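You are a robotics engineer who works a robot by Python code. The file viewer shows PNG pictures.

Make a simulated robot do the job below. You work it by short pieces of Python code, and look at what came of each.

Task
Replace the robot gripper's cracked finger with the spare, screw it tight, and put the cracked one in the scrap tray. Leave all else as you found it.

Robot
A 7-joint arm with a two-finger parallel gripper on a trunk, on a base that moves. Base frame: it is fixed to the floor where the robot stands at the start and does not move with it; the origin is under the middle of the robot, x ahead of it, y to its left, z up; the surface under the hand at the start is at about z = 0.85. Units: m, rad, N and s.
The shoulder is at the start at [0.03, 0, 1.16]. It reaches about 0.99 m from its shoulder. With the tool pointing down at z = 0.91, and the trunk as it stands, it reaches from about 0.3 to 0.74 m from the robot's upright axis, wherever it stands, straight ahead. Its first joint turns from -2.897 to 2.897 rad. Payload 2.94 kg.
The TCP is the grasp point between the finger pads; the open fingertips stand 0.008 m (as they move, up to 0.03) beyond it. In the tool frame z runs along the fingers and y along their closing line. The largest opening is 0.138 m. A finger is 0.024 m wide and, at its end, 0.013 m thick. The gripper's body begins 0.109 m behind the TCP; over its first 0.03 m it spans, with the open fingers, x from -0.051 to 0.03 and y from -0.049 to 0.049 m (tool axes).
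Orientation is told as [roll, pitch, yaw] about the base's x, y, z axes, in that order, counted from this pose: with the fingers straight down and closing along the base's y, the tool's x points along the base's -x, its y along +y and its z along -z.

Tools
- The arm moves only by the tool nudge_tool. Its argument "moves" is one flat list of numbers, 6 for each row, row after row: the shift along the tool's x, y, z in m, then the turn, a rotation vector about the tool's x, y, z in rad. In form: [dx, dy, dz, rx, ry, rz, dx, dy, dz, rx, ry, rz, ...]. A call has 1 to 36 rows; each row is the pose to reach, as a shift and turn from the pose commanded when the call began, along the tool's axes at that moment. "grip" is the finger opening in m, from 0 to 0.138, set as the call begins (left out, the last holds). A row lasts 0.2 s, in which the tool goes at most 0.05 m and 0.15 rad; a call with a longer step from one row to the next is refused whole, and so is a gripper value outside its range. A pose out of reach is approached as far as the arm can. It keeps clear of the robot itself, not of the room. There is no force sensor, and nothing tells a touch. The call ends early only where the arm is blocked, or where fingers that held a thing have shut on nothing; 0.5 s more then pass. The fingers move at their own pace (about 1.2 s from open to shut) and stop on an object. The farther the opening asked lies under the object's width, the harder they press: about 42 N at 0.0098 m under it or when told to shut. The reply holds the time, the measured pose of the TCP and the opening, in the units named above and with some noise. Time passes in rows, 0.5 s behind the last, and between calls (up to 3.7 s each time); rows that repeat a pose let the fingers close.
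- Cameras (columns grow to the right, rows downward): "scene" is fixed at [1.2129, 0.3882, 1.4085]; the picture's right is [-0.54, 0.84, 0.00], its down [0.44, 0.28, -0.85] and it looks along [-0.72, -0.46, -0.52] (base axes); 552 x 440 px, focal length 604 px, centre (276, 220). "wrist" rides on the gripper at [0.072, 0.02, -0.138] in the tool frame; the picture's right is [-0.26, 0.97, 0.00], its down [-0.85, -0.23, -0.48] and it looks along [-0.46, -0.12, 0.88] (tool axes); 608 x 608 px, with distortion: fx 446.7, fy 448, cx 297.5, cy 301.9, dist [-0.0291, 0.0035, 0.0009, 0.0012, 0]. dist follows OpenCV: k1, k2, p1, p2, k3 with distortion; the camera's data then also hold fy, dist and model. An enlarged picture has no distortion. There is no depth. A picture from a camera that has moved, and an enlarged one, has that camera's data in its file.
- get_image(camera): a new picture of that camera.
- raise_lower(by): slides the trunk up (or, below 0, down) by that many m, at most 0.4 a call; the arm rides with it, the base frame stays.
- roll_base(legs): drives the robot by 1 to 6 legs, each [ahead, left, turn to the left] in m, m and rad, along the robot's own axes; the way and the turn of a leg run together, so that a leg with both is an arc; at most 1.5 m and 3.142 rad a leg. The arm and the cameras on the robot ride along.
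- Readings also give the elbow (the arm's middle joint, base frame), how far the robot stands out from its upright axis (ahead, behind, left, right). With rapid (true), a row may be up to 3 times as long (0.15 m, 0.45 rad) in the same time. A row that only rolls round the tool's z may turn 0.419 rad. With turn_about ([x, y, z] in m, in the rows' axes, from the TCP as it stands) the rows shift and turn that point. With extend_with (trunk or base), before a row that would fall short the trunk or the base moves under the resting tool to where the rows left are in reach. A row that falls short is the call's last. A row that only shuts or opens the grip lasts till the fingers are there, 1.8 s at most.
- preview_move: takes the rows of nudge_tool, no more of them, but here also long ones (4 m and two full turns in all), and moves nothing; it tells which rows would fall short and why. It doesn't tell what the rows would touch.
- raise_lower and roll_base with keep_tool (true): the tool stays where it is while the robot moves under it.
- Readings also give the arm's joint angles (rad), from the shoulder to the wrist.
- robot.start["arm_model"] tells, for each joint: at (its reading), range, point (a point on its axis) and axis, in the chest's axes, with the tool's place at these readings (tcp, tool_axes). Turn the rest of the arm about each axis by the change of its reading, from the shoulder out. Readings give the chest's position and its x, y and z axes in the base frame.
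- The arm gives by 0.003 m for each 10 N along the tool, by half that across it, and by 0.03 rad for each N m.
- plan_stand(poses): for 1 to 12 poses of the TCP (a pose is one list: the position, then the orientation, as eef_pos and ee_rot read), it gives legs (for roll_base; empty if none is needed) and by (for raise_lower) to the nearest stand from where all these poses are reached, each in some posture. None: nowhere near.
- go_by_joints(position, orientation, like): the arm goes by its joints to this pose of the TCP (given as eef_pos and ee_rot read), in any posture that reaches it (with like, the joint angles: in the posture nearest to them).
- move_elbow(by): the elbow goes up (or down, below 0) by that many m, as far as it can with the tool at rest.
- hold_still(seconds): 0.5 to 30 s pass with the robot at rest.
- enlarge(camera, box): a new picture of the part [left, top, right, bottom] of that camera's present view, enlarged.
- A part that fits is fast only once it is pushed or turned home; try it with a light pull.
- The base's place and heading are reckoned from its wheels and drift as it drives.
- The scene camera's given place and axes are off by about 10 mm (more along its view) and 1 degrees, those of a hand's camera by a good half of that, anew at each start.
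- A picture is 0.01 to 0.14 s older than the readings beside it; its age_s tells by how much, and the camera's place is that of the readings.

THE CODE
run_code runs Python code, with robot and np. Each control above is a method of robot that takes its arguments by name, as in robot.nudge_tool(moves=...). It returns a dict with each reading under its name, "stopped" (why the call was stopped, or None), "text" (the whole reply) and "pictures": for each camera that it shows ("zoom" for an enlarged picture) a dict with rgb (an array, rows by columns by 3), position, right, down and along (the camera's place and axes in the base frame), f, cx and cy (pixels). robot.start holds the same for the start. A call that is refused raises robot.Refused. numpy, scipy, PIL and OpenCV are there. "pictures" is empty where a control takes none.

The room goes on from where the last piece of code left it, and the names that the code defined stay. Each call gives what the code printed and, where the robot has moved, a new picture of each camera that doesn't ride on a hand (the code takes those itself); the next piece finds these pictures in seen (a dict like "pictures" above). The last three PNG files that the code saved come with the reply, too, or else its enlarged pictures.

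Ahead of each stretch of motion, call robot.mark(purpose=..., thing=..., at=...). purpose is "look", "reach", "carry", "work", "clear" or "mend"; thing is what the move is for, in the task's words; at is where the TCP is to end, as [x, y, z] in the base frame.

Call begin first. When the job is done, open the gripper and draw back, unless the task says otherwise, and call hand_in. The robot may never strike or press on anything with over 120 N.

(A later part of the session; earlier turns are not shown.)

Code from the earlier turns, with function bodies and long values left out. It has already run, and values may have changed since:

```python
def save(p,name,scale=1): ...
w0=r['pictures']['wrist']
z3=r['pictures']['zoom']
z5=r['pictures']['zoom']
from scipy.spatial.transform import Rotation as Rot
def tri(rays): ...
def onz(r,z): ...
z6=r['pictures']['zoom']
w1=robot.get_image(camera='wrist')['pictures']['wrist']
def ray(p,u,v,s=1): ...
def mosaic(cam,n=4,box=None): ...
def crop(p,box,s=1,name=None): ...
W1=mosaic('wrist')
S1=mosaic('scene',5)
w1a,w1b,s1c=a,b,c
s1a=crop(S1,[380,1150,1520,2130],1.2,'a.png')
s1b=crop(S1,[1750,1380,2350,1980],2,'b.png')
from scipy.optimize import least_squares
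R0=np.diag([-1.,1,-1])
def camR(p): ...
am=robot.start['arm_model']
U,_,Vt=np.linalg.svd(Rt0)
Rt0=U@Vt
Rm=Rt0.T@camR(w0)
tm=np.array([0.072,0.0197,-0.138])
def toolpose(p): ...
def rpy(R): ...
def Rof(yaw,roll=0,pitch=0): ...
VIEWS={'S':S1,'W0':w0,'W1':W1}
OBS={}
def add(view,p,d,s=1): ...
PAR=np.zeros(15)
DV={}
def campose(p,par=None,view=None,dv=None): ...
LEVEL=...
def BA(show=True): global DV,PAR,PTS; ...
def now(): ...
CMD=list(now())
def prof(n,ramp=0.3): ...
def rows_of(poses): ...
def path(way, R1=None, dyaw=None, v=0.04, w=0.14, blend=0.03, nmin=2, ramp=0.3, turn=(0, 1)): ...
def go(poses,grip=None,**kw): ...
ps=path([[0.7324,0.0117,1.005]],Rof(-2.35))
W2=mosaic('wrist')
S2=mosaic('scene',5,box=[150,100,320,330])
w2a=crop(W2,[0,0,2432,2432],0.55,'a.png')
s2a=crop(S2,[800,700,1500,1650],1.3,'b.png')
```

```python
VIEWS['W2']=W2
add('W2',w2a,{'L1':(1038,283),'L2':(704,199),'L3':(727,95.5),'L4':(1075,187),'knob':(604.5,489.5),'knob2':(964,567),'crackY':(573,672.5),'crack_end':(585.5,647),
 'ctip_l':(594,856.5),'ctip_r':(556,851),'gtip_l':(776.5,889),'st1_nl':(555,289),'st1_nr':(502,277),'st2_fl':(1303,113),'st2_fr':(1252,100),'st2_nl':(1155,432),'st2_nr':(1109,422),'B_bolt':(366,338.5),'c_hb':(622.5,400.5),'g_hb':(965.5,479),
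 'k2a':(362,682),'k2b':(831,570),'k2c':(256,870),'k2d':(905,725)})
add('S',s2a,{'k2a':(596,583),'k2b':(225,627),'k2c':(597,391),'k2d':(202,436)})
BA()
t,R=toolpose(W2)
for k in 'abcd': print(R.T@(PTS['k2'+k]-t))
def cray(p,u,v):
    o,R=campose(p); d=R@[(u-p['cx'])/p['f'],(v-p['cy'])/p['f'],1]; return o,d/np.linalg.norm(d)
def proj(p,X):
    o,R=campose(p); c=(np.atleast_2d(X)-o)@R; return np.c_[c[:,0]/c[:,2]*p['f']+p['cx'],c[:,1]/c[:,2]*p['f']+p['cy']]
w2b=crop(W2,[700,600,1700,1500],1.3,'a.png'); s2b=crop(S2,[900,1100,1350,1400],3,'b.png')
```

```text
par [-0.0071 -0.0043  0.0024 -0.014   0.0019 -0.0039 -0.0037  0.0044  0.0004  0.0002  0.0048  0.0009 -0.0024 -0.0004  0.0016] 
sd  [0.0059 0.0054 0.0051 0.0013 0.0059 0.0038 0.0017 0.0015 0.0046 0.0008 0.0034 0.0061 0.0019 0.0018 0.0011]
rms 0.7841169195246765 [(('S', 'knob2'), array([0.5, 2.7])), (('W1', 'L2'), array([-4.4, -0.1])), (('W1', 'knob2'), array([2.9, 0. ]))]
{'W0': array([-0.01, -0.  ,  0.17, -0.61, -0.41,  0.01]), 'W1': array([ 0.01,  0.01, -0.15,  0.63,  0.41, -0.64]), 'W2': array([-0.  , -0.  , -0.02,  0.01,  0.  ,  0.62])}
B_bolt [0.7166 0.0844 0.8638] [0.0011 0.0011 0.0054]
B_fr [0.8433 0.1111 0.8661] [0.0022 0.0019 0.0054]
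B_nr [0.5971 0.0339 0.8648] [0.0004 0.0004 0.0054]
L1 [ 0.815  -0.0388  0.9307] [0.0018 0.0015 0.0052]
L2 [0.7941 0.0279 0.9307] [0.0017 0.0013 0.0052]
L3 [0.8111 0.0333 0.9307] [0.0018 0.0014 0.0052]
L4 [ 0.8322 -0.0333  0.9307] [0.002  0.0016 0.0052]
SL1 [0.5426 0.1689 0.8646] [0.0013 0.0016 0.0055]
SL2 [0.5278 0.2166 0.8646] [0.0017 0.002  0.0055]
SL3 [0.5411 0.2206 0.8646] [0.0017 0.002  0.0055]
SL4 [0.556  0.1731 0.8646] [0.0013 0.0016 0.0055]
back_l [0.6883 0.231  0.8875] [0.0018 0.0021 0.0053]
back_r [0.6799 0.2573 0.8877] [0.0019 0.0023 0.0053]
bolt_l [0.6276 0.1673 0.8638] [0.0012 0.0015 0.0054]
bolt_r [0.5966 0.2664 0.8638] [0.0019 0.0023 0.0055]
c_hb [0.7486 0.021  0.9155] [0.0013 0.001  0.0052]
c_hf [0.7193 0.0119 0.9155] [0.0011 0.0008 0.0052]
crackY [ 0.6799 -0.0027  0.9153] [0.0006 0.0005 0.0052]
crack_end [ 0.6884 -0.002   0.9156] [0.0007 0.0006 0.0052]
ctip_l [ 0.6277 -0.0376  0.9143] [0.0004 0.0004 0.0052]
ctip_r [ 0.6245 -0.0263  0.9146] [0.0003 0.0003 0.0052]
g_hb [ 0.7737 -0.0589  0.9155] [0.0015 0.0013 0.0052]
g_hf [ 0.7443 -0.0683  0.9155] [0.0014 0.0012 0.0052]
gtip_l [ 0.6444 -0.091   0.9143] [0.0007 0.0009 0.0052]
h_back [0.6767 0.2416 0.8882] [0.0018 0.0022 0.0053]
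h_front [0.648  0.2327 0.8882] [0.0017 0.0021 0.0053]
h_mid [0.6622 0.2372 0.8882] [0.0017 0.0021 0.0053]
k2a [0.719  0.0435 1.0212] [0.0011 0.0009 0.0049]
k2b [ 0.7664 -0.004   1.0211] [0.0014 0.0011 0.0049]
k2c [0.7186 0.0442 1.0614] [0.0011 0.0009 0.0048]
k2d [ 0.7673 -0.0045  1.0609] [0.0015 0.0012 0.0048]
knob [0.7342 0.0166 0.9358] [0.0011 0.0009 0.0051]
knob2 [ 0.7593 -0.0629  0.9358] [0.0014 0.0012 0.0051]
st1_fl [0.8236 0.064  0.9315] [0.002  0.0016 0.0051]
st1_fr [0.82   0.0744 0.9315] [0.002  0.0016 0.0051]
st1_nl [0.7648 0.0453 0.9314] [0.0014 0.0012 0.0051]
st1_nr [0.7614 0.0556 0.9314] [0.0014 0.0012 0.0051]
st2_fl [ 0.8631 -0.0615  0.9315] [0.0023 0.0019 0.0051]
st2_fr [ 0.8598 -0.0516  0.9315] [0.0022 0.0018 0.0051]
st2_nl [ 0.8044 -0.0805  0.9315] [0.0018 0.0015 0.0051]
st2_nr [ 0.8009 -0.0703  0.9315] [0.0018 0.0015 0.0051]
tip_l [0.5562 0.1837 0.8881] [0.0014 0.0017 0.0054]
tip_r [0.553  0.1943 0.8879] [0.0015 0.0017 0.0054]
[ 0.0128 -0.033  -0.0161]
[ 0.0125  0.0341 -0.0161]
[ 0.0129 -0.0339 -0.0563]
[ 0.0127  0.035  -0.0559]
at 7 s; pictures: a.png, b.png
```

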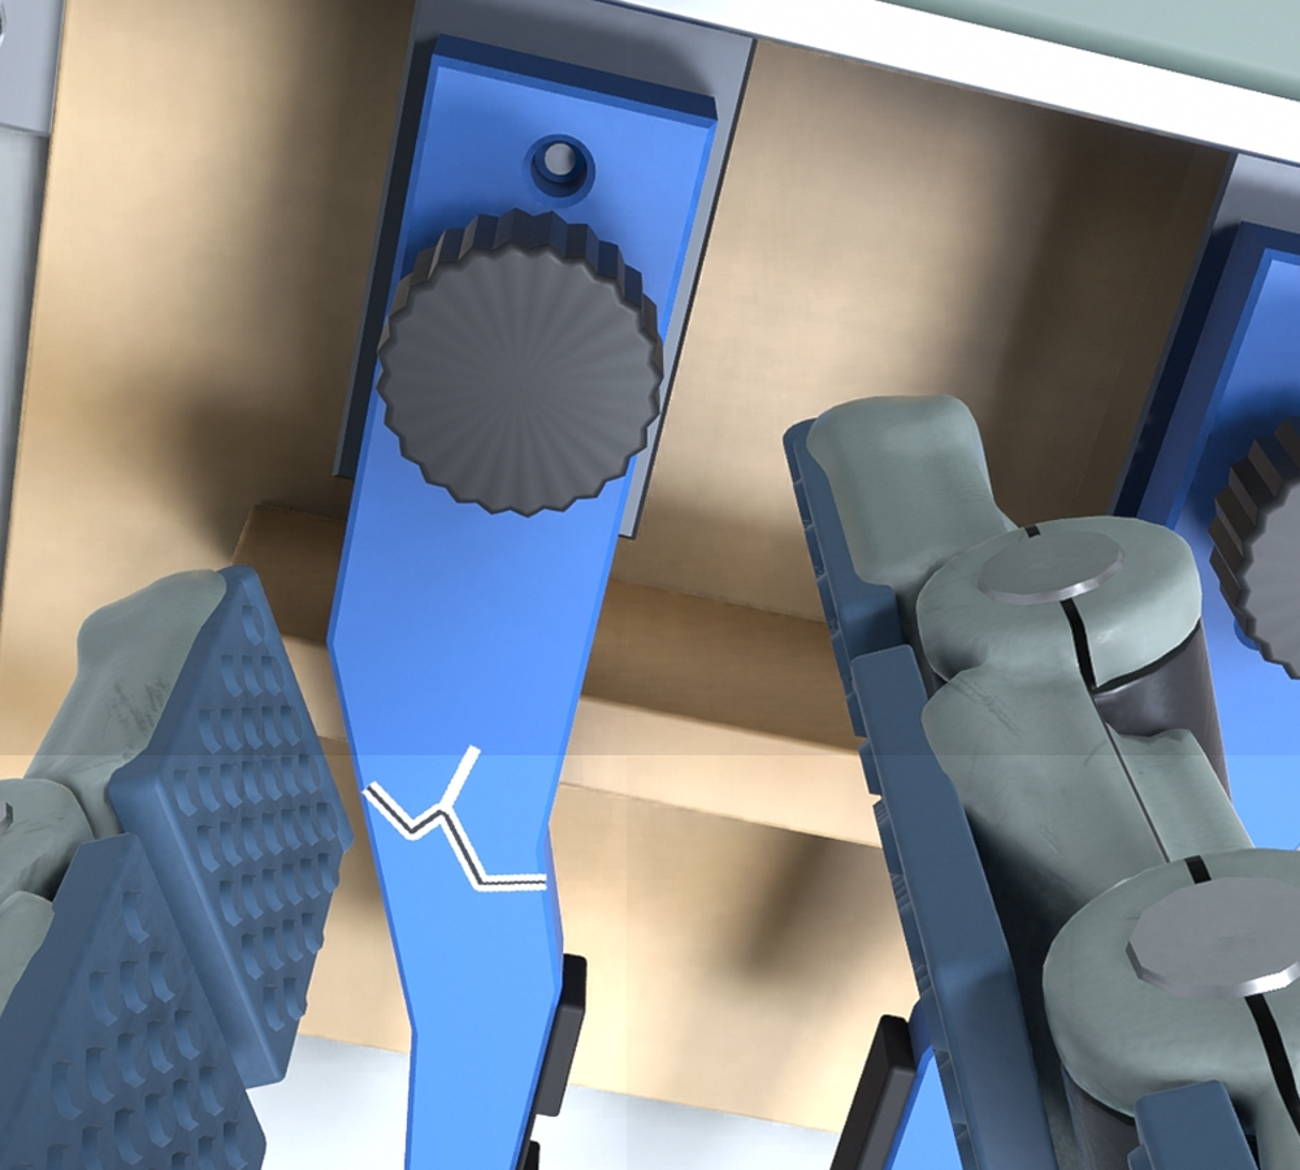

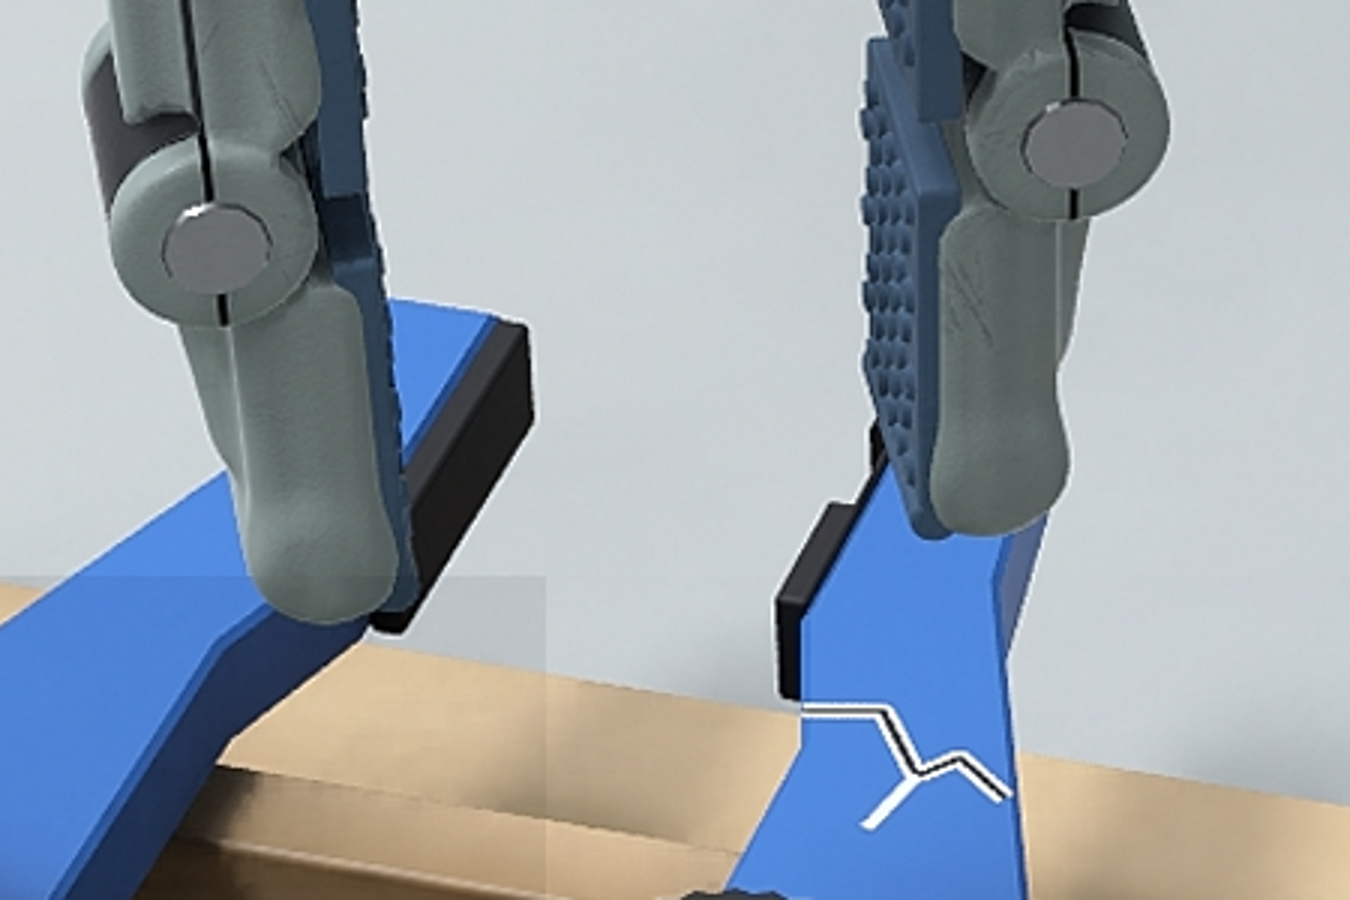

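```python
add('W2',w2b,{'knob':(520,380)})
add('S',s1c,{'k1a':(140,748),'k1b':(871,936),'k1c':(139,571),'k1d':(903,745)})
add('S',s1a,{'knob2':(543,270)})
del OBS[('W1','L2')]
SYM=[('W2','k2a','k2b',1),('W2','k2c','k2d',1),('W1','k1a','k1b',-1),('W1','k1c','k1d',-1)]
def BA(show=True):
    global PAR,PTS,DV
    symn={k:s_ for s_ in SYM for k in s_[1:3]}
    names=sorted({k for v,k in OBS if sum(1 for vv,kk in OBS if kk==k)>=2 or any(k in L for L in LEVEL) or k in symn})
    vs=[v for v in VIEWS if v!='S']
    X0=[]
    for k in names:
        rs=[]
        for (v,kk),xy in OBS.items():
            if kk==k:
                o,R=campose(VIEWS[v],view=v); d=R@[*xy,1]; rs.append((o,d/np.linalg.norm(d)))
        if len(rs)>1: X0.append(tri(rs)[0])
        elif k in symn:
            t,R=toolpose(VIEWS[symn[k][0]]); o,d=rs[0]; X0.append(o+d*((t-o)@R[:,0]+0.0127*symn[k][3])/(d@R[:,0]))
        else: X0.append(onz(rs[0],0.917))
    keys=[kk for kk in OBS if kk[1] in names]
    sig=np.array([.012]*3+[.017]*3+[.005]*3+[.01]*3+[.004,.004,.005])
    nv=len(vs)*6; TP={v:toolpose(VIEWS[v]) for v in vs}
    def res(x):
        par=x[:15]; dv=dict(zip(vs,x[15:15+nv].reshape(-1,6))); P=dict(zip(names,x[15+nv:].reshape(-1,3)))
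        C={v:campose(VIEWS[v],par,v,dv.get(v)) for v in VIEWS}
        out=[]
        for v,k in keys:
            o,R=C[v]; c=R.T@(P[k]-o); out+=list((c[:2]/c[2]-OBS[(v,k)])/(0.0003 if v=='S' else 0.0006))
        out+=list(par/sig)
        out+=list((x[15:15+nv].reshape(-1,6)/np.array([.0003]*3+[.0007]*3)).ravel())
        for L in LEVEL:
            zz=np.array([P[k][2] for k in L if k in P]); out+=list((zz-zz.mean())/0.0001)
        xs=[];ls=[]
        for v,a_,b_,sg in SYM:
            t,R=TP[v]; t=t+dv[v][:3]; A=R.T@(P[a_]-t); B=R.T@(P[b_]-t)
            out+=[(A[1]+B[1])/0.0002,(A[2]-B[2])/0.0002]; xs+=[A[0]*sg,B[0]*sg]
            if a_.endswith('a') and a_[:-1]+'c' in P: ls+=[np.linalg.norm(P[a_]-P[a_[:-1]+'c']),np.linalg.norm(P[b_]-P[b_[:-1]+'d'])]
        out+=list((np.array(xs)-np.mean(xs))/0.0001)+list((np.array(ls)-np.mean(ls))/0.0001)+[(np.mean(xs)-0.0127)/0.0007]
        return np.array(out)
    s=least_squares(res,np.r_[PAR,np.zeros(nv),np.ravel(X0)],loss='soft_l1',f_scale=2,x_scale=0.001,max_nfev=40)
    PAR=s.x[:15]; DV=dict(zip(vs,s.x[15:15+nv].reshape(-1,6))); PTS=dict(zip(names,s.x[15+nv:].reshape(-1,3)))
    sd=np.sqrt(np.diag(np.linalg.pinv(s.jac.T@s.jac)))
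    print('par',PAR,'\nsd ',sd[:15]); rr=s.fun[:2*len(keys)].reshape(-1,2); print('rms',rr.std(),[(k,np.round(e,1)) for k,e in zip(keys,rr) if np.abs(e).max()>2.5])
    print({k:np.round(v*1000,2) for k,v in DV.items()})
    if show:
        for k,e in zip(names,sd[15+nv:].reshape(-1,3)):
            if show is True or k in show: print(k,PTS[k],e)
BA(['knob','c_hb','c_hf','h_mid','h_front','h_back','st1_nl','g_hb'])
t,R=toolpose(W2)
for k in 'abcd': print(R.T@(PTS['k2'+k]-t))
for a_,b_ in [((245,567),(925,538)),((787,432),(412,608)),((352,840),(868,375))]:
    X,e=tri([cray(w2b,*a_),cray(s2b,*b_)]); print('pad',R.T@(X-t),e[0])
zk=PTS['knob'][2]
print('knob dia',np.linalg.norm(onz(cray(w2b,379,388),zk)-onz(cray(w2b,661,372),zk)))
# knob's lower rim, seen in the scene picture
o,_=campose(S1); dh=(o-PTS['knob']); dh[2]=0; dh/=np.linalg.norm(dh)
for dz in (0,0.012,0.013,0.014,0.015): print(dz,proj(z3,PTS['knob']+dh*0.013-[0,0,dz])*2)
```

```text
par [-0.0072 -0.0007  0.0023 -0.0134 -0.0015 -0.0048 -0.003   0.0038  0.0006  0.0004  0.0069 -0.0022 -0.0035 -0.0002  0.0013] 
sd  [0.0014 0.0015 0.0047 0.0012 0.0015 0.0011 0.0004 0.0002 0.0046 0.0008 0.001  0.0016 0.0008 0.0009 0.0012]
rms 0.6767002425946445 [(('W1', 'knob2'), array([2.9, 0.2]))]
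{'W0': array([-0.02, -0.  ,  0.29, -1.1 , -0.52,  0.01]), 'W1': array([ 0.08,  0.09, -0.14,  1.11,  0.47, -0.58]), 'W2': array([-0.05, -0.09, -0.12,  0.03, -0.03,  0.59])}
c_hb [0.7487 0.0216 0.9148] [0.0004 0.0003 0.0047]
c_hf [0.7194 0.0123 0.9148] [0.0006 0.0004 0.0047]
g_hb [ 0.7741 -0.0584  0.9148] [0.0005 0.0004 0.0047]
h_back [0.6762 0.2425 0.8874] [0.0005 0.0006 0.0047]
h_front [0.6473 0.2335 0.8874] [0.0005 0.0005 0.0047]
h_mid [0.6616 0.238  0.8874] [0.0005 0.0006 0.0047]
knob [0.7342 0.017  0.9351] [0.0004 0.0003 0.0047]
st1_nl [0.7648 0.046  0.9308] [0.0004 0.0003 0.0047]
[ 0.0131 -0.0336 -0.0156]
[ 0.0131  0.0337 -0.0155]
[ 0.0131 -0.0346 -0.0556]
[ 0.0132  0.0346 -0.0555]
pad [ 0.0114 -0.0209  0.0218] 7.70302079509109e-05
pad [0.0109 0.0204 0.0225] 0.0002658630301970603
pad [-0.0129 -0.0204  0.0221] 0.00020400361752222928
knob dia 0.026168631668987315
0 [[415.8235 575.5566]]
0.012 [[419.9081 658.1783]]
0.013 [[420.2453 665.    ]]
0.014 [[420.5821 671.812 ]]
0.015 [[420.9184 678.6144]]
at 7 s; pictures: none, as the robot has not moved
```

```python
CMD[:]=now()
K=np.array([0.7341,0.0170,0.9435])
robot.mark(purpose='reach',thing="thumb screw of the cracked finger",at=K.tolist())
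ps=path([[K[0],K[1],0.975],K],Rof(-2.62),v=0.02,turn=(0,0.7))
r=go(ps)
def zoomat(cam,X,half,name=None,s=1):
    p=robot.get_image(camera=cam)['pictures'][cam]; u,v=proj(p,X)[0]
    W,H=(608,608) if cam=='wrist' else (552,440); hy=half*H/W
    u=np.clip(u,half,W-half); v=np.clip(v,hy,H-hy)
    z=robot.enlarge(camera=cam,box=[int(u-half),int(v-hy),int(u+half),int(v+hy)])['pictures']['zoom']
    return crop(z,[0,0,W,H],s,name)
a=zoomat('wrist',PTS['knob'],100,'a.png',1.5); b=zoomat('scene',PTS['knob'],50,'b.png',1.5)
t,R=now(); print(proj(a,[PTS['knob'],t+R[:,2]*(t[2]-0.9351)]))
```

```text
rows 4 stopped None t 8.1 pos [0.7335 0.0194 0.9424] rpy [-0.0037 -0.0021 -2.6149] err [-0.6456  2.4311 -1.0776] gap 0.0398 q [-0.473, 0.695, -0.253, 1.604, 0.213, 0.873, 2.751] chest [0.1874, -0.1382, 1.1599]
[[459.2465 459.5346]
 [427.5911 460.0389]]
at 8 s; pictures: scene, a.png, b.png
```

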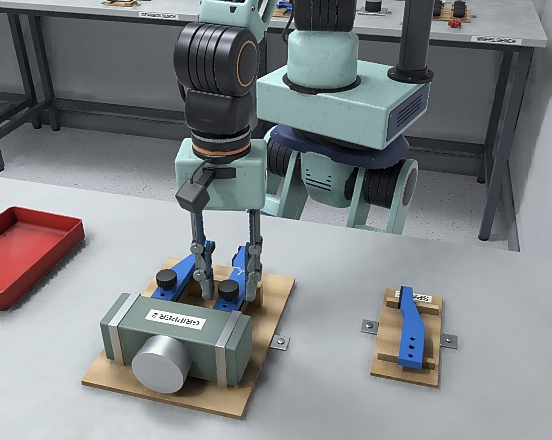

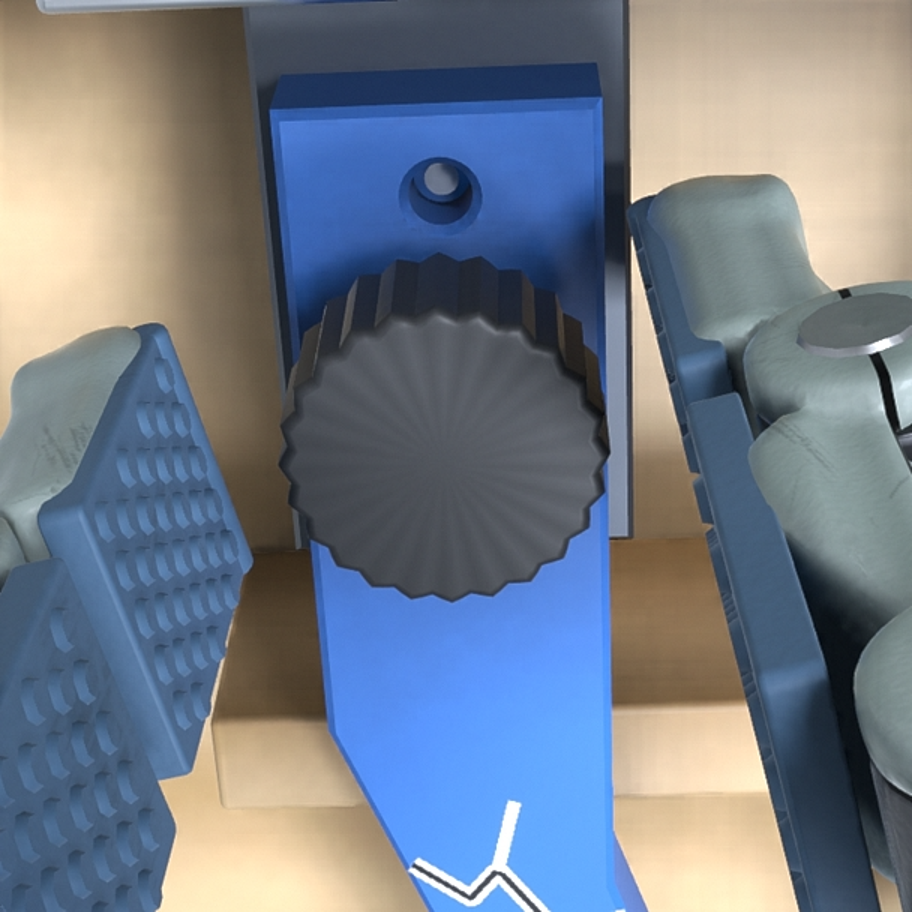

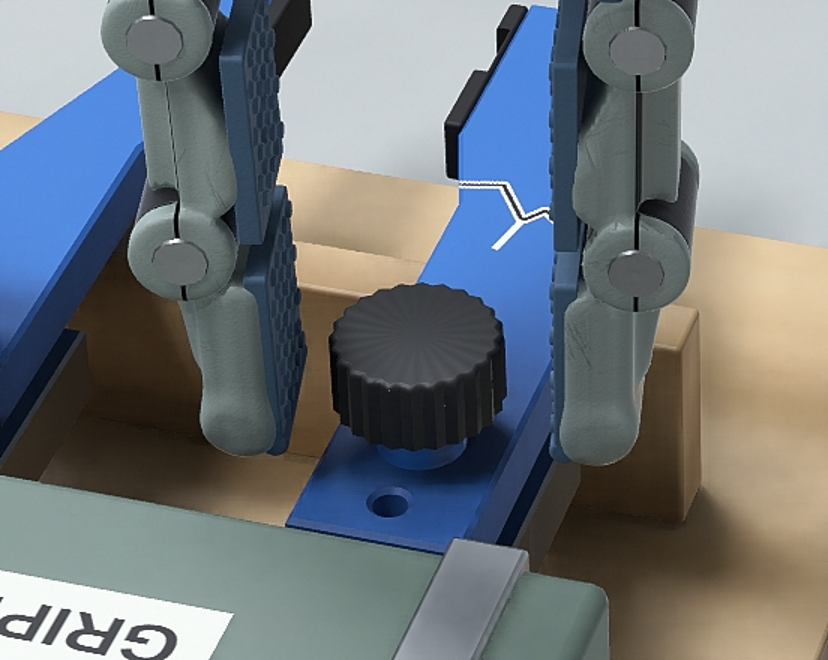

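```python
for i in range(3):
    r=robot.get_image(camera='wrist'); t,R=toolpose(r['pictures']['wrist']); print(t,rpy(R),r['text'],r['pictures']['wrist']['age_s'])
a=zoomat('wrist',PTS['knob'],100,'a.png',1.5)
t,R=now(); print(proj(a,[PTS['knob'],PTS['c_hb'],PTS['crackY'],t+R[:,2]*(t[2]-0.9351)]))
W3=mosaic('wrist',box=[100,0,608,450]); w3a=crop(W3,[0,0,2432,1800],0.55,'b.png')
```

```text
[0.7335 0.0194 0.9424] [-0.0037 -0.0021 -2.6149] taken 0.087
[0.7335 0.0194 0.9424] [-0.0037 -0.0021 -2.6149] taken 0.087
[0.7335 0.0194 0.9424] [-0.0037 -0.0021 -2.6149] taken 0.087
[[459.2465 459.5346]
 [455.2764 191.1762]
 [510.1004 870.6354]
 [427.5911 460.0389]]
at 8 s; pictures: a.png, b.png
```

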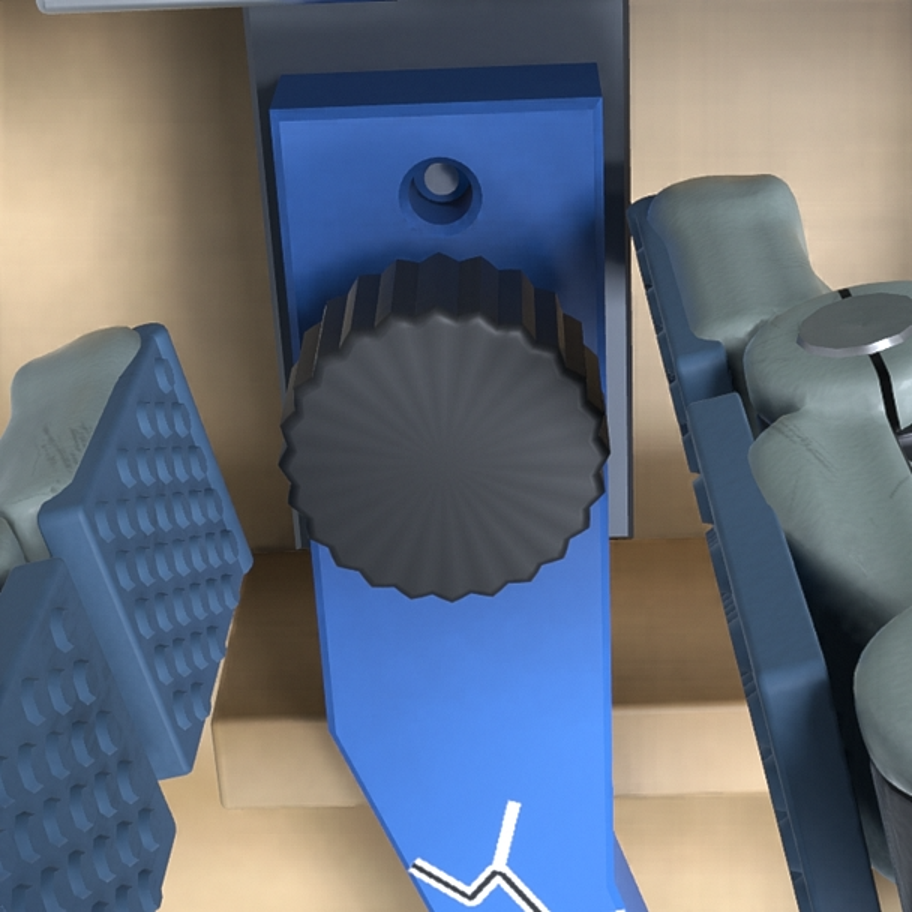

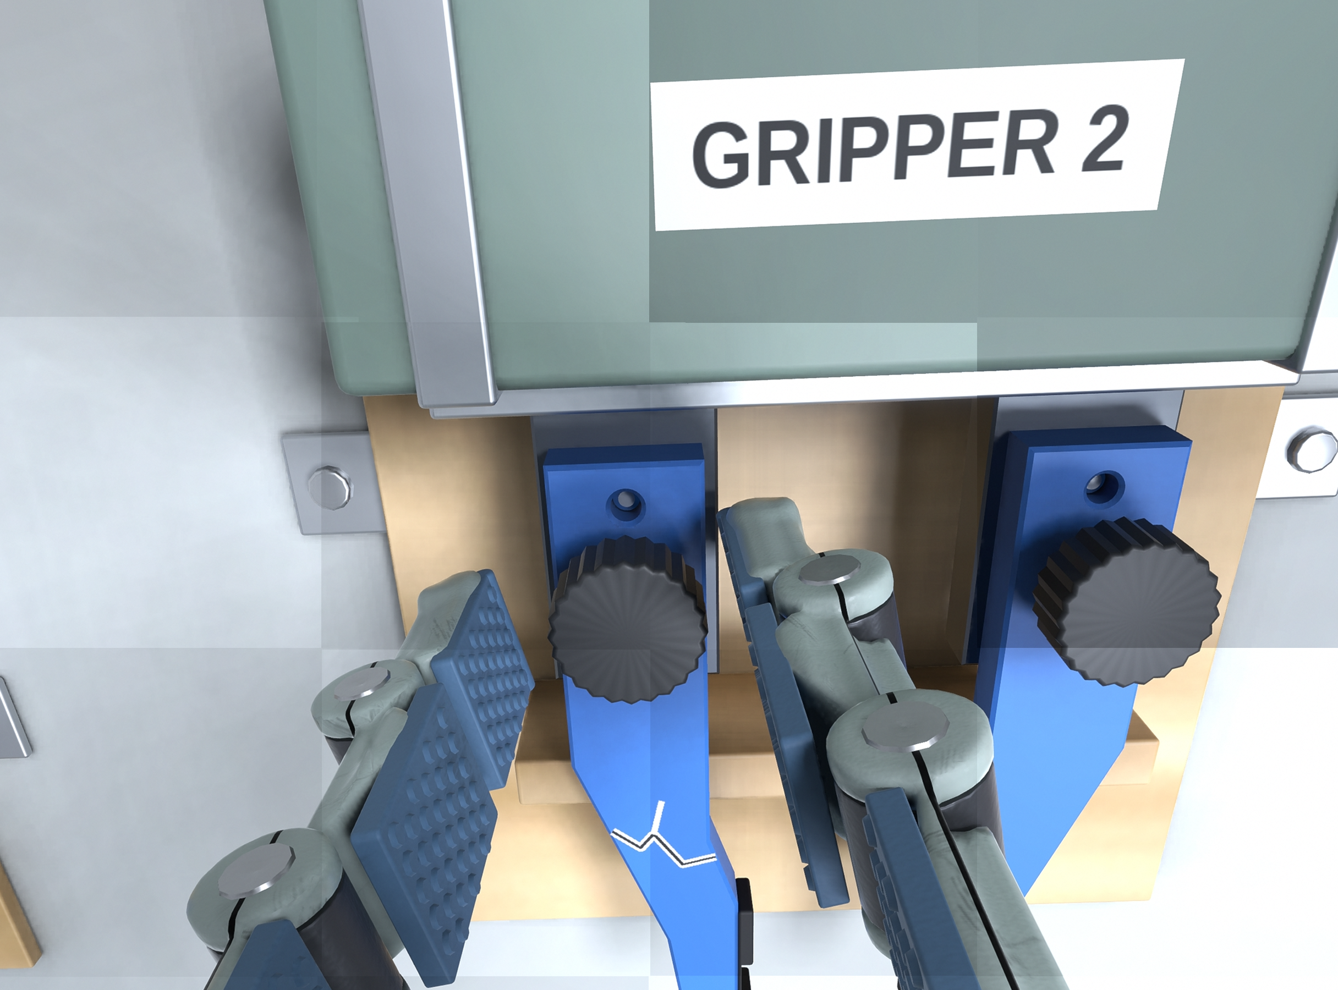

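```python
import inspect
VIEWS['W3']=W3
add('W3',w3a,{'L1':(1157,209),'L2':(656,230.5),'L3':(651,83),'L4':(1184.5,58.5),'knob2':(1138,616),'st1_nl':(495,403),'st1_nr':(420,406),'B_bolt':(327,489),'g_hb':(1105,487),'k3a':(362,682),'k3b':(831,570),'k3c':(256,870),'k3d':(905,725)})
add('W3',a,{'knob':(444,463),'c_hb':(440.5,196),'crackY':(497,871),'crack_end':(514,802)})
add('S',b,{'k3a':(636,272),'k3b':(179,263),'k3c':(637,51),'k3d':(154,42)})
SYM+=[('W3','k3a','k3b',1),('W3','k3c','k3d',1)]
def BA(show=True):
    global PAR,PTS,DV
    symn={k:s_ for s_ in SYM for k in s_[1:3]}
    names=sorted({k for v,k in OBS if sum(1 for vv,kk in OBS if kk==k)>=2 or any(k in L for L in LEVEL) or k in symn})
    vs=[v for v in VIEWS if v!='S']
    X0=[]
    for k in names:
        if k in PTS: X0.append(PTS[k]); continue
        rs=[]
        for (v,kk),xy in OBS.items():
            if kk==k:
                o,R=campose(VIEWS[v],view=v); d=R@[*xy,1]; rs.append((o,d/np.linalg.norm(d)))
        if len(rs)>1: X0.append(tri(rs)[0])
        elif k in symn:
            t,R=toolpose(VIEWS[symn[k][0]]); o,d=rs[0]; X0.append(o+d*((t-o)@R[:,0]+0.0127*symn[k][3])/(d@R[:,0]))
        else: X0.append(onz(rs[0],0.917))
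    keys=[kk for kk in OBS if kk[1] in names]
    sig=np.array([.012]*3+[.017]*3+[.005,.005,.0002]+[.01]*3+[.004,.004,.005])
    nv=len(vs)*6; TP={v:toolpose(VIEWS[v]) for v in vs}
    def res(x):
        par=x[:15]; dv=dict(zip(vs,x[15:15+nv].reshape(-1,6))); P=dict(zip(names,x[15+nv:].reshape(-1,3)))
        C={v:campose(VIEWS[v],par,v,dv.get(v)) for v in VIEWS}
        out=[]
        for v,k in keys:
            o,R=C[v]; c=R.T@(P[k]-o); out+=list((c[:2]/c[2]-OBS[(v,k)])/(0.0003 if v=='S' else 0.0006))
        out+=list(par/sig)
        out+=list((x[15:15+nv].reshape(-1,6)/np.array([.0006]*3+[.0012]*3)).ravel())
        for L in LEVEL:
            zz=np.array([P[k][2] for k in L if k in P]); out+=list((zz-zz.mean())/0.0001)
        xs=[];ls=[]
        for v,a_,b_,sg in SYM:
            t,R=TP[v]; t=t+dv[v][:3]; R=Rot.from_rotvec(dv[v][3:]).as_matrix()@R; A=R.T@(P[a_]-t); B=R.T@(P[b_]-t)
            out+=[(A[1]+B[1])/0.0002,(A[2]-B[2])/0.0002]; xs+=[A[0]*sg,B[0]*sg]
            if a_.endswith('a') and a_[:-1]+'c' in P: ls+=[np.linalg.norm(P[a_]-P[a_[:-1]+'c']),np.linalg.norm(P[b_]-P[b_[:-1]+'d'])]
        out+=list((np.array(xs)-np.mean(xs))/0.0001)+list((np.array(ls)-np.mean(ls))/0.0001)+[(np.mean(xs)-0.0127)/0.0007]
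        out+=[(np.linalg.norm(P['L1']-P['L2'])+np.linalg.norm(P['L3']-P['L4'])-0.14)/0.0004]
        return np.array(out)
    s=least_squares(res,np.r_[PAR,np.ravel([DV.get(v,np.zeros(6)) for v in vs]),np.ravel(X0)],loss='soft_l1',f_scale=2,x_scale=0.001,max_nfev=40)
    PAR=s.x[:15]; DV=dict(zip(vs,s.x[15:15+nv].reshape(-1,6))); PTS=dict(zip(names,s.x[15+nv:].reshape(-1,3)))
    sd=np.sqrt(np.diag(np.linalg.pinv(s.jac.T@s.jac)))
    print('par',PAR,'\nsd ',sd[:15]); rr=s.fun[:2*len(keys)].reshape(-1,2); print('rms',rr.std(),[(k,np.round(e,1)) for k,e in zip(keys,rr) if np.abs(e).max()>2.5])
    print({k:np.round(v*1000,2) for k,v in DV.items()})
    if show:
        for k,e in zip(names,sd[15+nv:].reshape(-1,3)):
            if show is True or k in show: print(k,PTS[k],e)
print(np.linalg.norm(PTS['L1']-PTS['L2']),np.linalg.norm(PTS['L3']-PTS['L4']),np.linalg.norm(PTS['SL1']-PTS['SL2']))
BA(['knob','knob2','c_hb','c_hf','h_mid','h_front','h_back','st1_nl','g_hb','crackY','ctip_l'])
def truepose(v):
    t,R=toolpose(VIEWS[v]); return t+DV[v][:3],Rot.from_rotvec(DV[v][3:]).as_matrix()@R
for v in ('W1','W2','W3'): print(v,truepose(v)[0],rpy(truepose(v)[1]))
print(np.linalg.norm(PTS['knob']-PTS['knob2']),np.linalg.norm(PTS['h_front']-PTS['h_back']),np.linalg.norm(PTS['SL1']-PTS['SL2']))
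```

```text
0.06993943624167732 0.070039607664777 0.05003938498913037
par [-0.0072 -0.0002  0.0026 -0.0134 -0.0014 -0.0053 -0.0031  0.0038  0.      0.0016  0.0066 -0.0025 -0.0036  0.0007  0.0008] 
sd  [0.0015 0.0014 0.0011 0.0012 0.0015 0.001  0.0004 0.0002 0.0002 0.001  0.0011 0.0013 0.0011 0.0013 0.0016]
rms 0.7179068229529969 [(('W1', 'B_bolt'), array([ 2.7, -0.4])), (('W2', 'knob2'), array([2.8, 3.2])), (('W2', 'st1_nr'), array([-2.9, -0.7]))]
{'W0': array([-0.07,  0.02,  0.37, -1.53, -0.56, -0.04]), 'W1': array([ 0.01,  0.53, -0.21,  1.49,  0.58, -0.91]), 'W2': array([-0.35,  0.15, -0.56,  0.15,  0.46,  1.  ]), 'W3': array([ 0.45, -0.78,  0.37, -0.26, -0.22,  0.33])}
c_hb [0.7483 0.0219 0.9148] [0.0005 0.0004 0.0007]
c_hf [0.7193 0.0127 0.9148] [0.0006 0.0005 0.0007]
crackY [ 0.6797 -0.002   0.9147] [0.0004 0.0004 0.0007]
ctip_l [ 0.6276 -0.0372  0.9137] [0.0004 0.0005 0.0007]
g_hb [ 0.774  -0.058   0.9148] [0.0005 0.0005 0.0007]
h_back [0.6759 0.243  0.8875] [0.0006 0.0007 0.0007]
h_front [0.6471 0.234  0.8875] [0.0006 0.0006 0.0007]
h_mid [0.6613 0.2385 0.8875] [0.0006 0.0007 0.0007]
knob [0.7338 0.0173 0.9352] [0.0004 0.0004 0.0006]
knob2 [ 0.7595 -0.0623  0.9352] [0.0005 0.0005 0.0006]
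st1_nl [0.7645 0.0463 0.9307] [0.0005 0.0004 0.0007]
W1 [0.5142 0.0808 1.035 ] [ 0.0011  0.0001 -0.001 ]
W2 [0.7331 0.0113 1.0045] [-0.0018 -0.0019 -2.351 ]
W3 [0.7339 0.0187 0.9428] [-0.0033 -0.002  -2.6145]
0.08369381150546625 0.03017343468700457 0.050071051410902984
at 8 s; pictures: none, as the robot has not moved
```

```python
CMD[:]=truepose('W3')
K=np.array([0.7338,0.0173,0.9432])
robot.mark(purpose='reach',thing="thumb screw of the cracked finger",at=K.tolist())
r=go([(K,Rof(-2.6145))]*2,grip=0.015)
a=zoomat('wrist',PTS['knob'],100,'a.png',1.5); b=zoomat('scene',PTS['knob'],50,'b.png',1.5)
print(proj(a,[PTS['knob'],PTS['c_hb'],PTS['crackY']]))
```

```text
rows 2 stopped None t 8.6 pos [0.7335 0.0185 0.9422] rpy [ 0.006  -0.0011 -2.6241] err [-0.3364  1.2086 -1.0387] gap 0.0255 q [-0.48, 0.691, -0.26, 1.611, 0.209, 0.866, 2.763] chest [0.1874, -0.1382, 1.1599]
[[460.5873 460.282 ]
 [453.5858 192.7725]
 [517.8545 871.4719]]
at 9 s; pictures: scene, a.png, b.png
```

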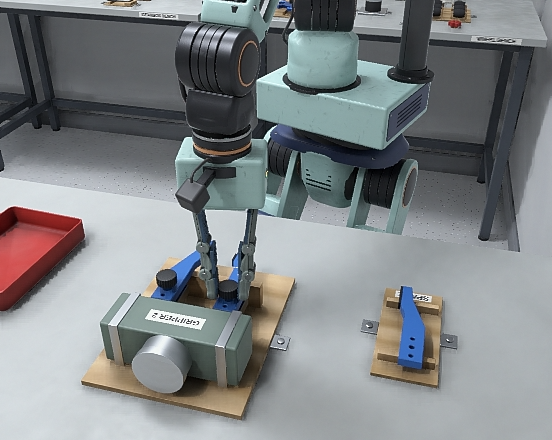

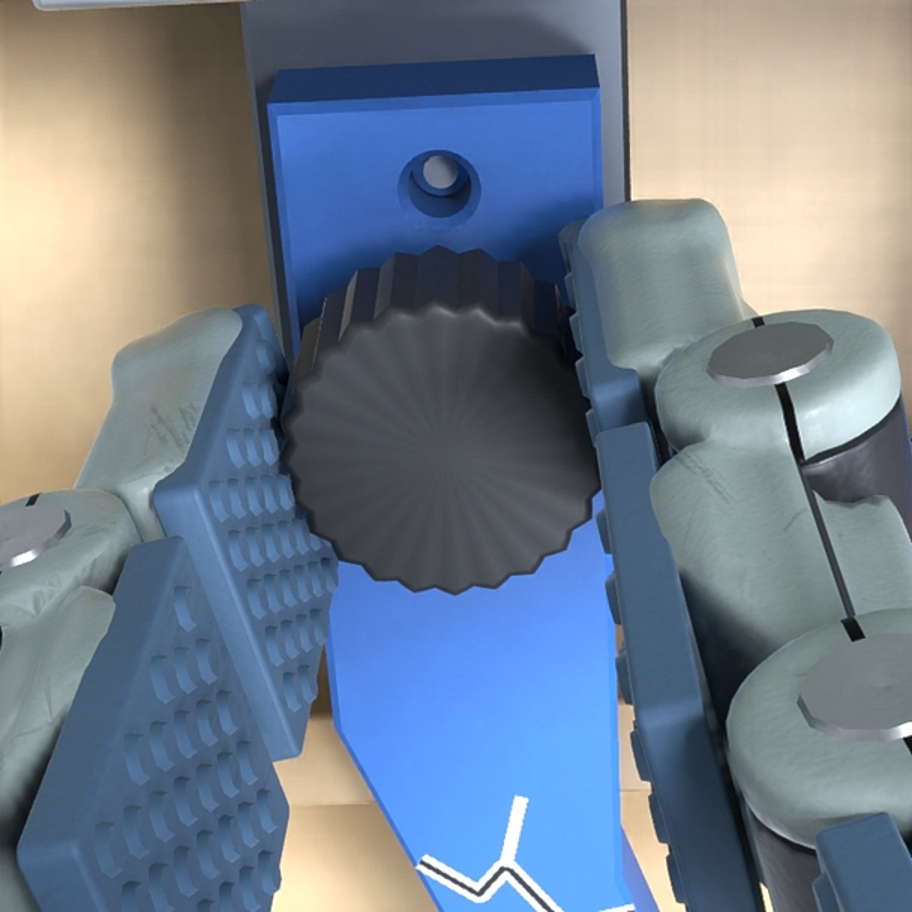

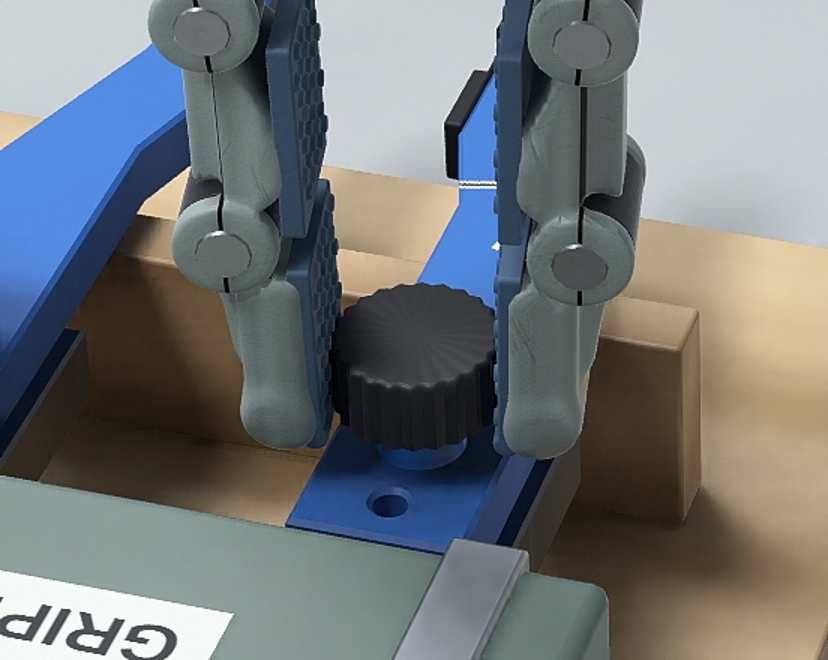

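```python
def spinrows(dyaw,w=0.40,pre=0,ramp=0.18):
    for n in range(2,60):
        s=prof(n,ramp)
        if np.diff(np.r_[0,s]).max()*abs(dyaw)<=w: break
    return [0.0]*6*pre+[float(x) for u in s for x in (0,0,0,0,0,-dyaw*u)]
def spin(dyaw,grip=None,**kw):
    a=dict(moves=spinrows(dyaw,**kw))
    if grip is not None: a['grip']=grip
    r=robot.nudge_tool(**a); t,R=now()
    if r['stopped'] is None: CMD[1]=CMD[1]@Rot.from_rotvec([0,0,-dyaw]).as_matrix()
    else: print(r['text'])
    print('rows',len(a['moves'])//6,'stopped',r['stopped'],'t',r['clock'],'pos',t,'rpy',rpy(R),'cmd',CMD[0],rpy(CMD[1]),'gap',r['finger_gap'],'q',r['joint angles'])
    return r
KB=[190,255,270,319]
def knobpic(name=None):
    z=robot.enlarge(camera='scene',box=KB)['pictures']['zoom']; return crop(z,[0,0,552,440],1.5,name)
k0=knobpic('c.png')
pv=robot.preview_move(moves=spinrows(5.5))['text']; print(pv)
if 'every row is in reach' in pv:
    robot.mark(purpose='work',thing="thumb screw of the cracked finger",at=K.tolist())
    r=spin(5.5)
    a=zoomat('wrist',PTS['knob'],100,'a.png',1.5); k1=knobpic('b.png')
```

```text
every row is in reach
rows 16 stopped None t 12.2 pos [0.7332 0.0176 0.9444] rpy [-0.0047  0.0018  2.8851] cmd [0.7338 0.0173 0.9432] [0.     0.     2.8855] gap 0.0253 q [0.347, 0.93, 0.984, 1.614, -0.859, 1.079, -2.005]
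at 12 s; pictures: scene, c.png, a.png, b.png
```

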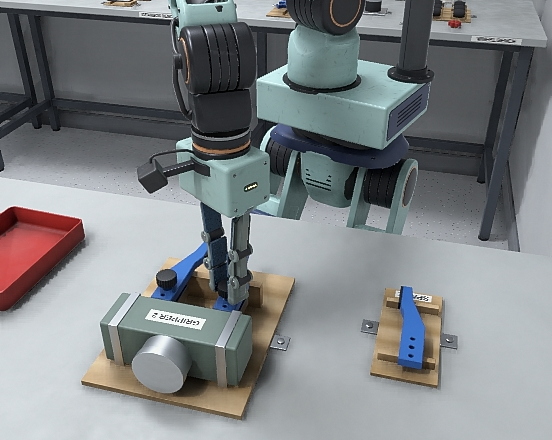

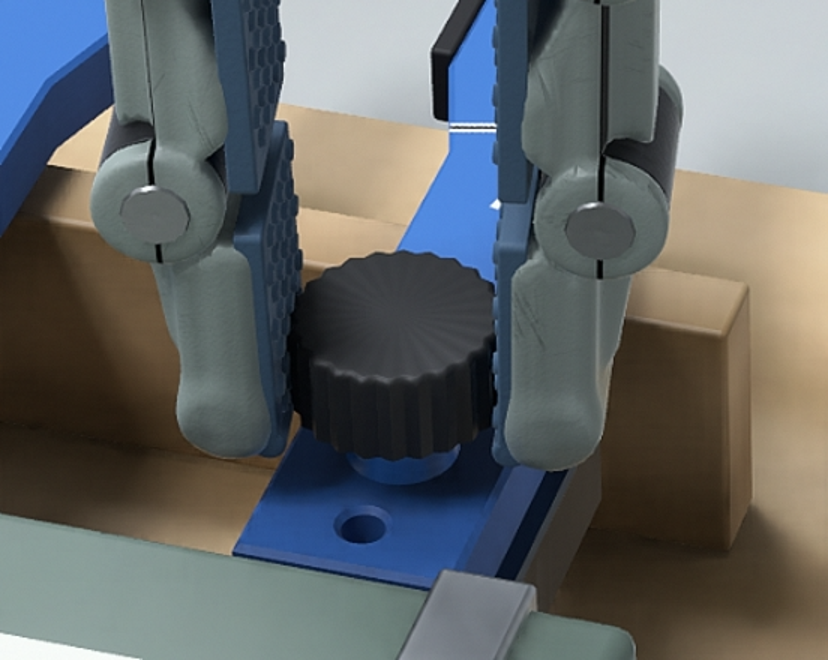

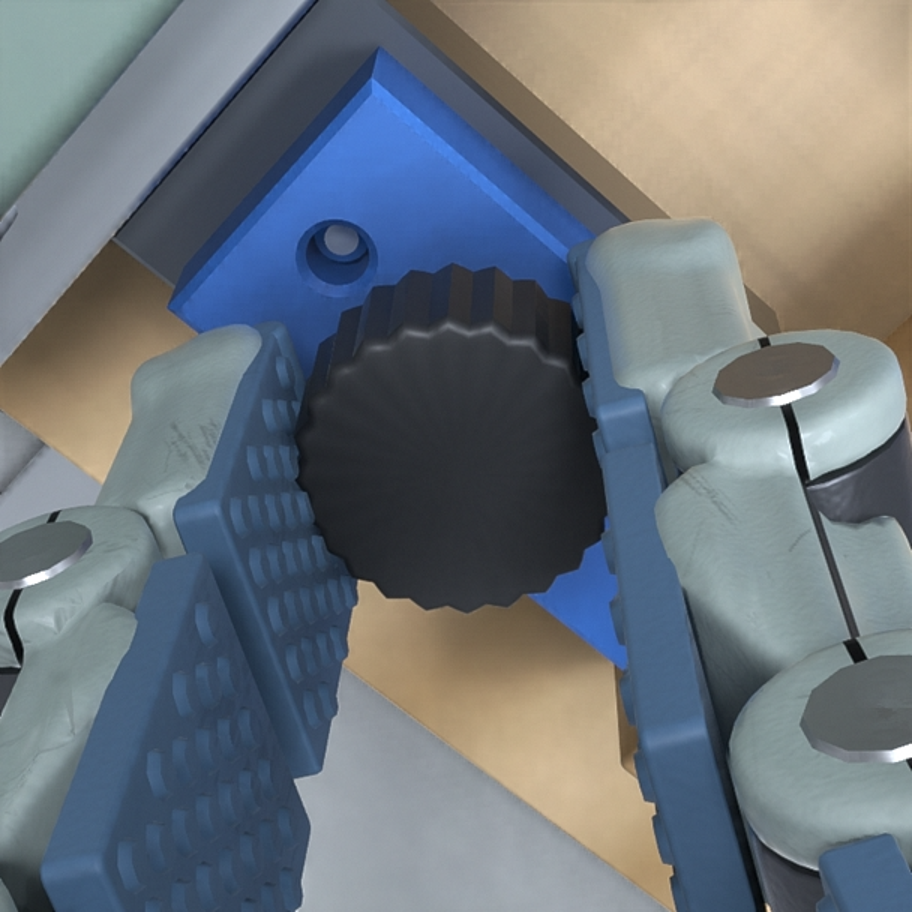

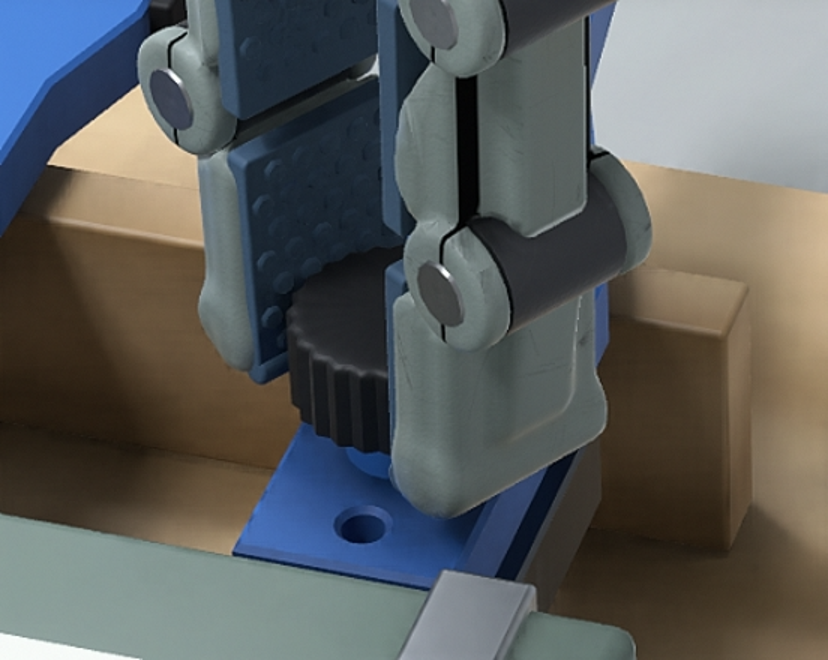

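```python
robot.mark(purpose='work',thing="thumb screw of the cracked finger",at=(K+[0,0,0.004]).tolist())
r=go(path([K+[0,0,0.004]],Rof(-2.6145),w=0.148,ramp=0.15))
k2=knobpic('b.png')
```

```text
rows 6 stopped None t 13.7 pos [0.7345 0.0176 0.9437] rpy [-0.0009  0.0036 -2.6197] err [ 0.731   0.3385 -3.5393] gap 0.0253 q [0.407, 1.009, 1.108, 1.616, -0.974, 1.154, -2.719] chest [0.189, -0.1377, 1.1599]
at 14 s; pictures: scene, b.png
```

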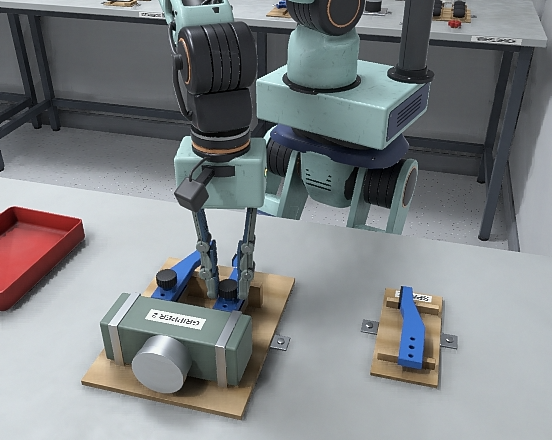

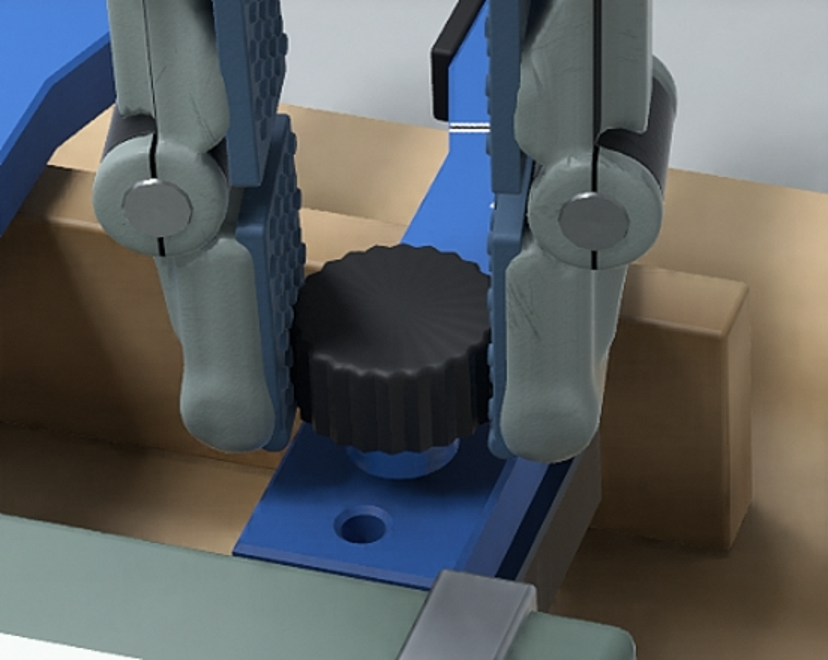

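```python
def stroke(dyaw,grip=None,to=None,at_end=False,w=0.41,wait=True):
    # roll by dyaw; the small shift to `to` rides on the slow first (or last) row
    t0,Rc=CMD; d=np.zeros(3) if to is None else Rc.T@(np.array(to)-t0)
    sg=np.sign(dyaw); A=abs(dyaw)
    ends=[0.12,0.28] if A>1.3 else [min(0.12,A/3)]
    mid=A-2*sum(ends); n=int(np.ceil(mid/w)); steps=ends+[mid/n]*n+ends[::-1]
    rows=[0.0]*6 if (grip is not None and wait) else []
    for i,a_ in enumerate(np.cumsum(steps)):
        dd=d if (not at_end or i==len(steps)-1) else np.zeros(3)
        rows+=[float(x) for x in (*dd,0,0,-sg*a_)]
    kw={} if grip is None else dict(grip=grip)
    r=robot.nudge_tool(moves=rows,**kw); t,R=now()
    if r['stopped'] is None: CMD[:]=[t0+Rc@d,Rc@Rot.from_rotvec([0,0,-dyaw]).as_matrix()]
    else: print(r['text'])
    print('rows',len(rows)//6,'stopped',r['stopped'],'t',r['clock'],'pos',t,'rpy',rpy(R),'cmd',CMD[0],rpy(CMD[1]),'gap',r['finger_gap'],'q',r['joint angles'])
    return r
robot.mark(purpose='work',thing="thumb screw of the cracked finger",at=(K+[0,0,0.001]).tolist())
r=stroke(-2*np.pi,grip=0.038,to=K+[0,0,0.001])
k3=knobpic('a.png'); a=zoomat('wrist',PTS['knob'],100,'b.png',1.5)
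t,R=now(); print(proj(a,[PTS['knob']+[0,0,.001],t+R[:,2]*0.008]))
```

```text
rows 19 stopped None t 18.3 pos [0.7348 0.0171 0.944 ] rpy [ 0.0057  0.0059 -2.6214] cmd [0.7338 0.0173 0.9442] [ 0.      0.     -2.6145] gap 0.0379 q [-0.468, 0.682, -0.243, 1.618, 0.195, 0.859, 2.77]
[[458.6103 462.6391]
 [464.6679 449.4635]]
at 18 s; pictures: scene, a.png, b.png
```

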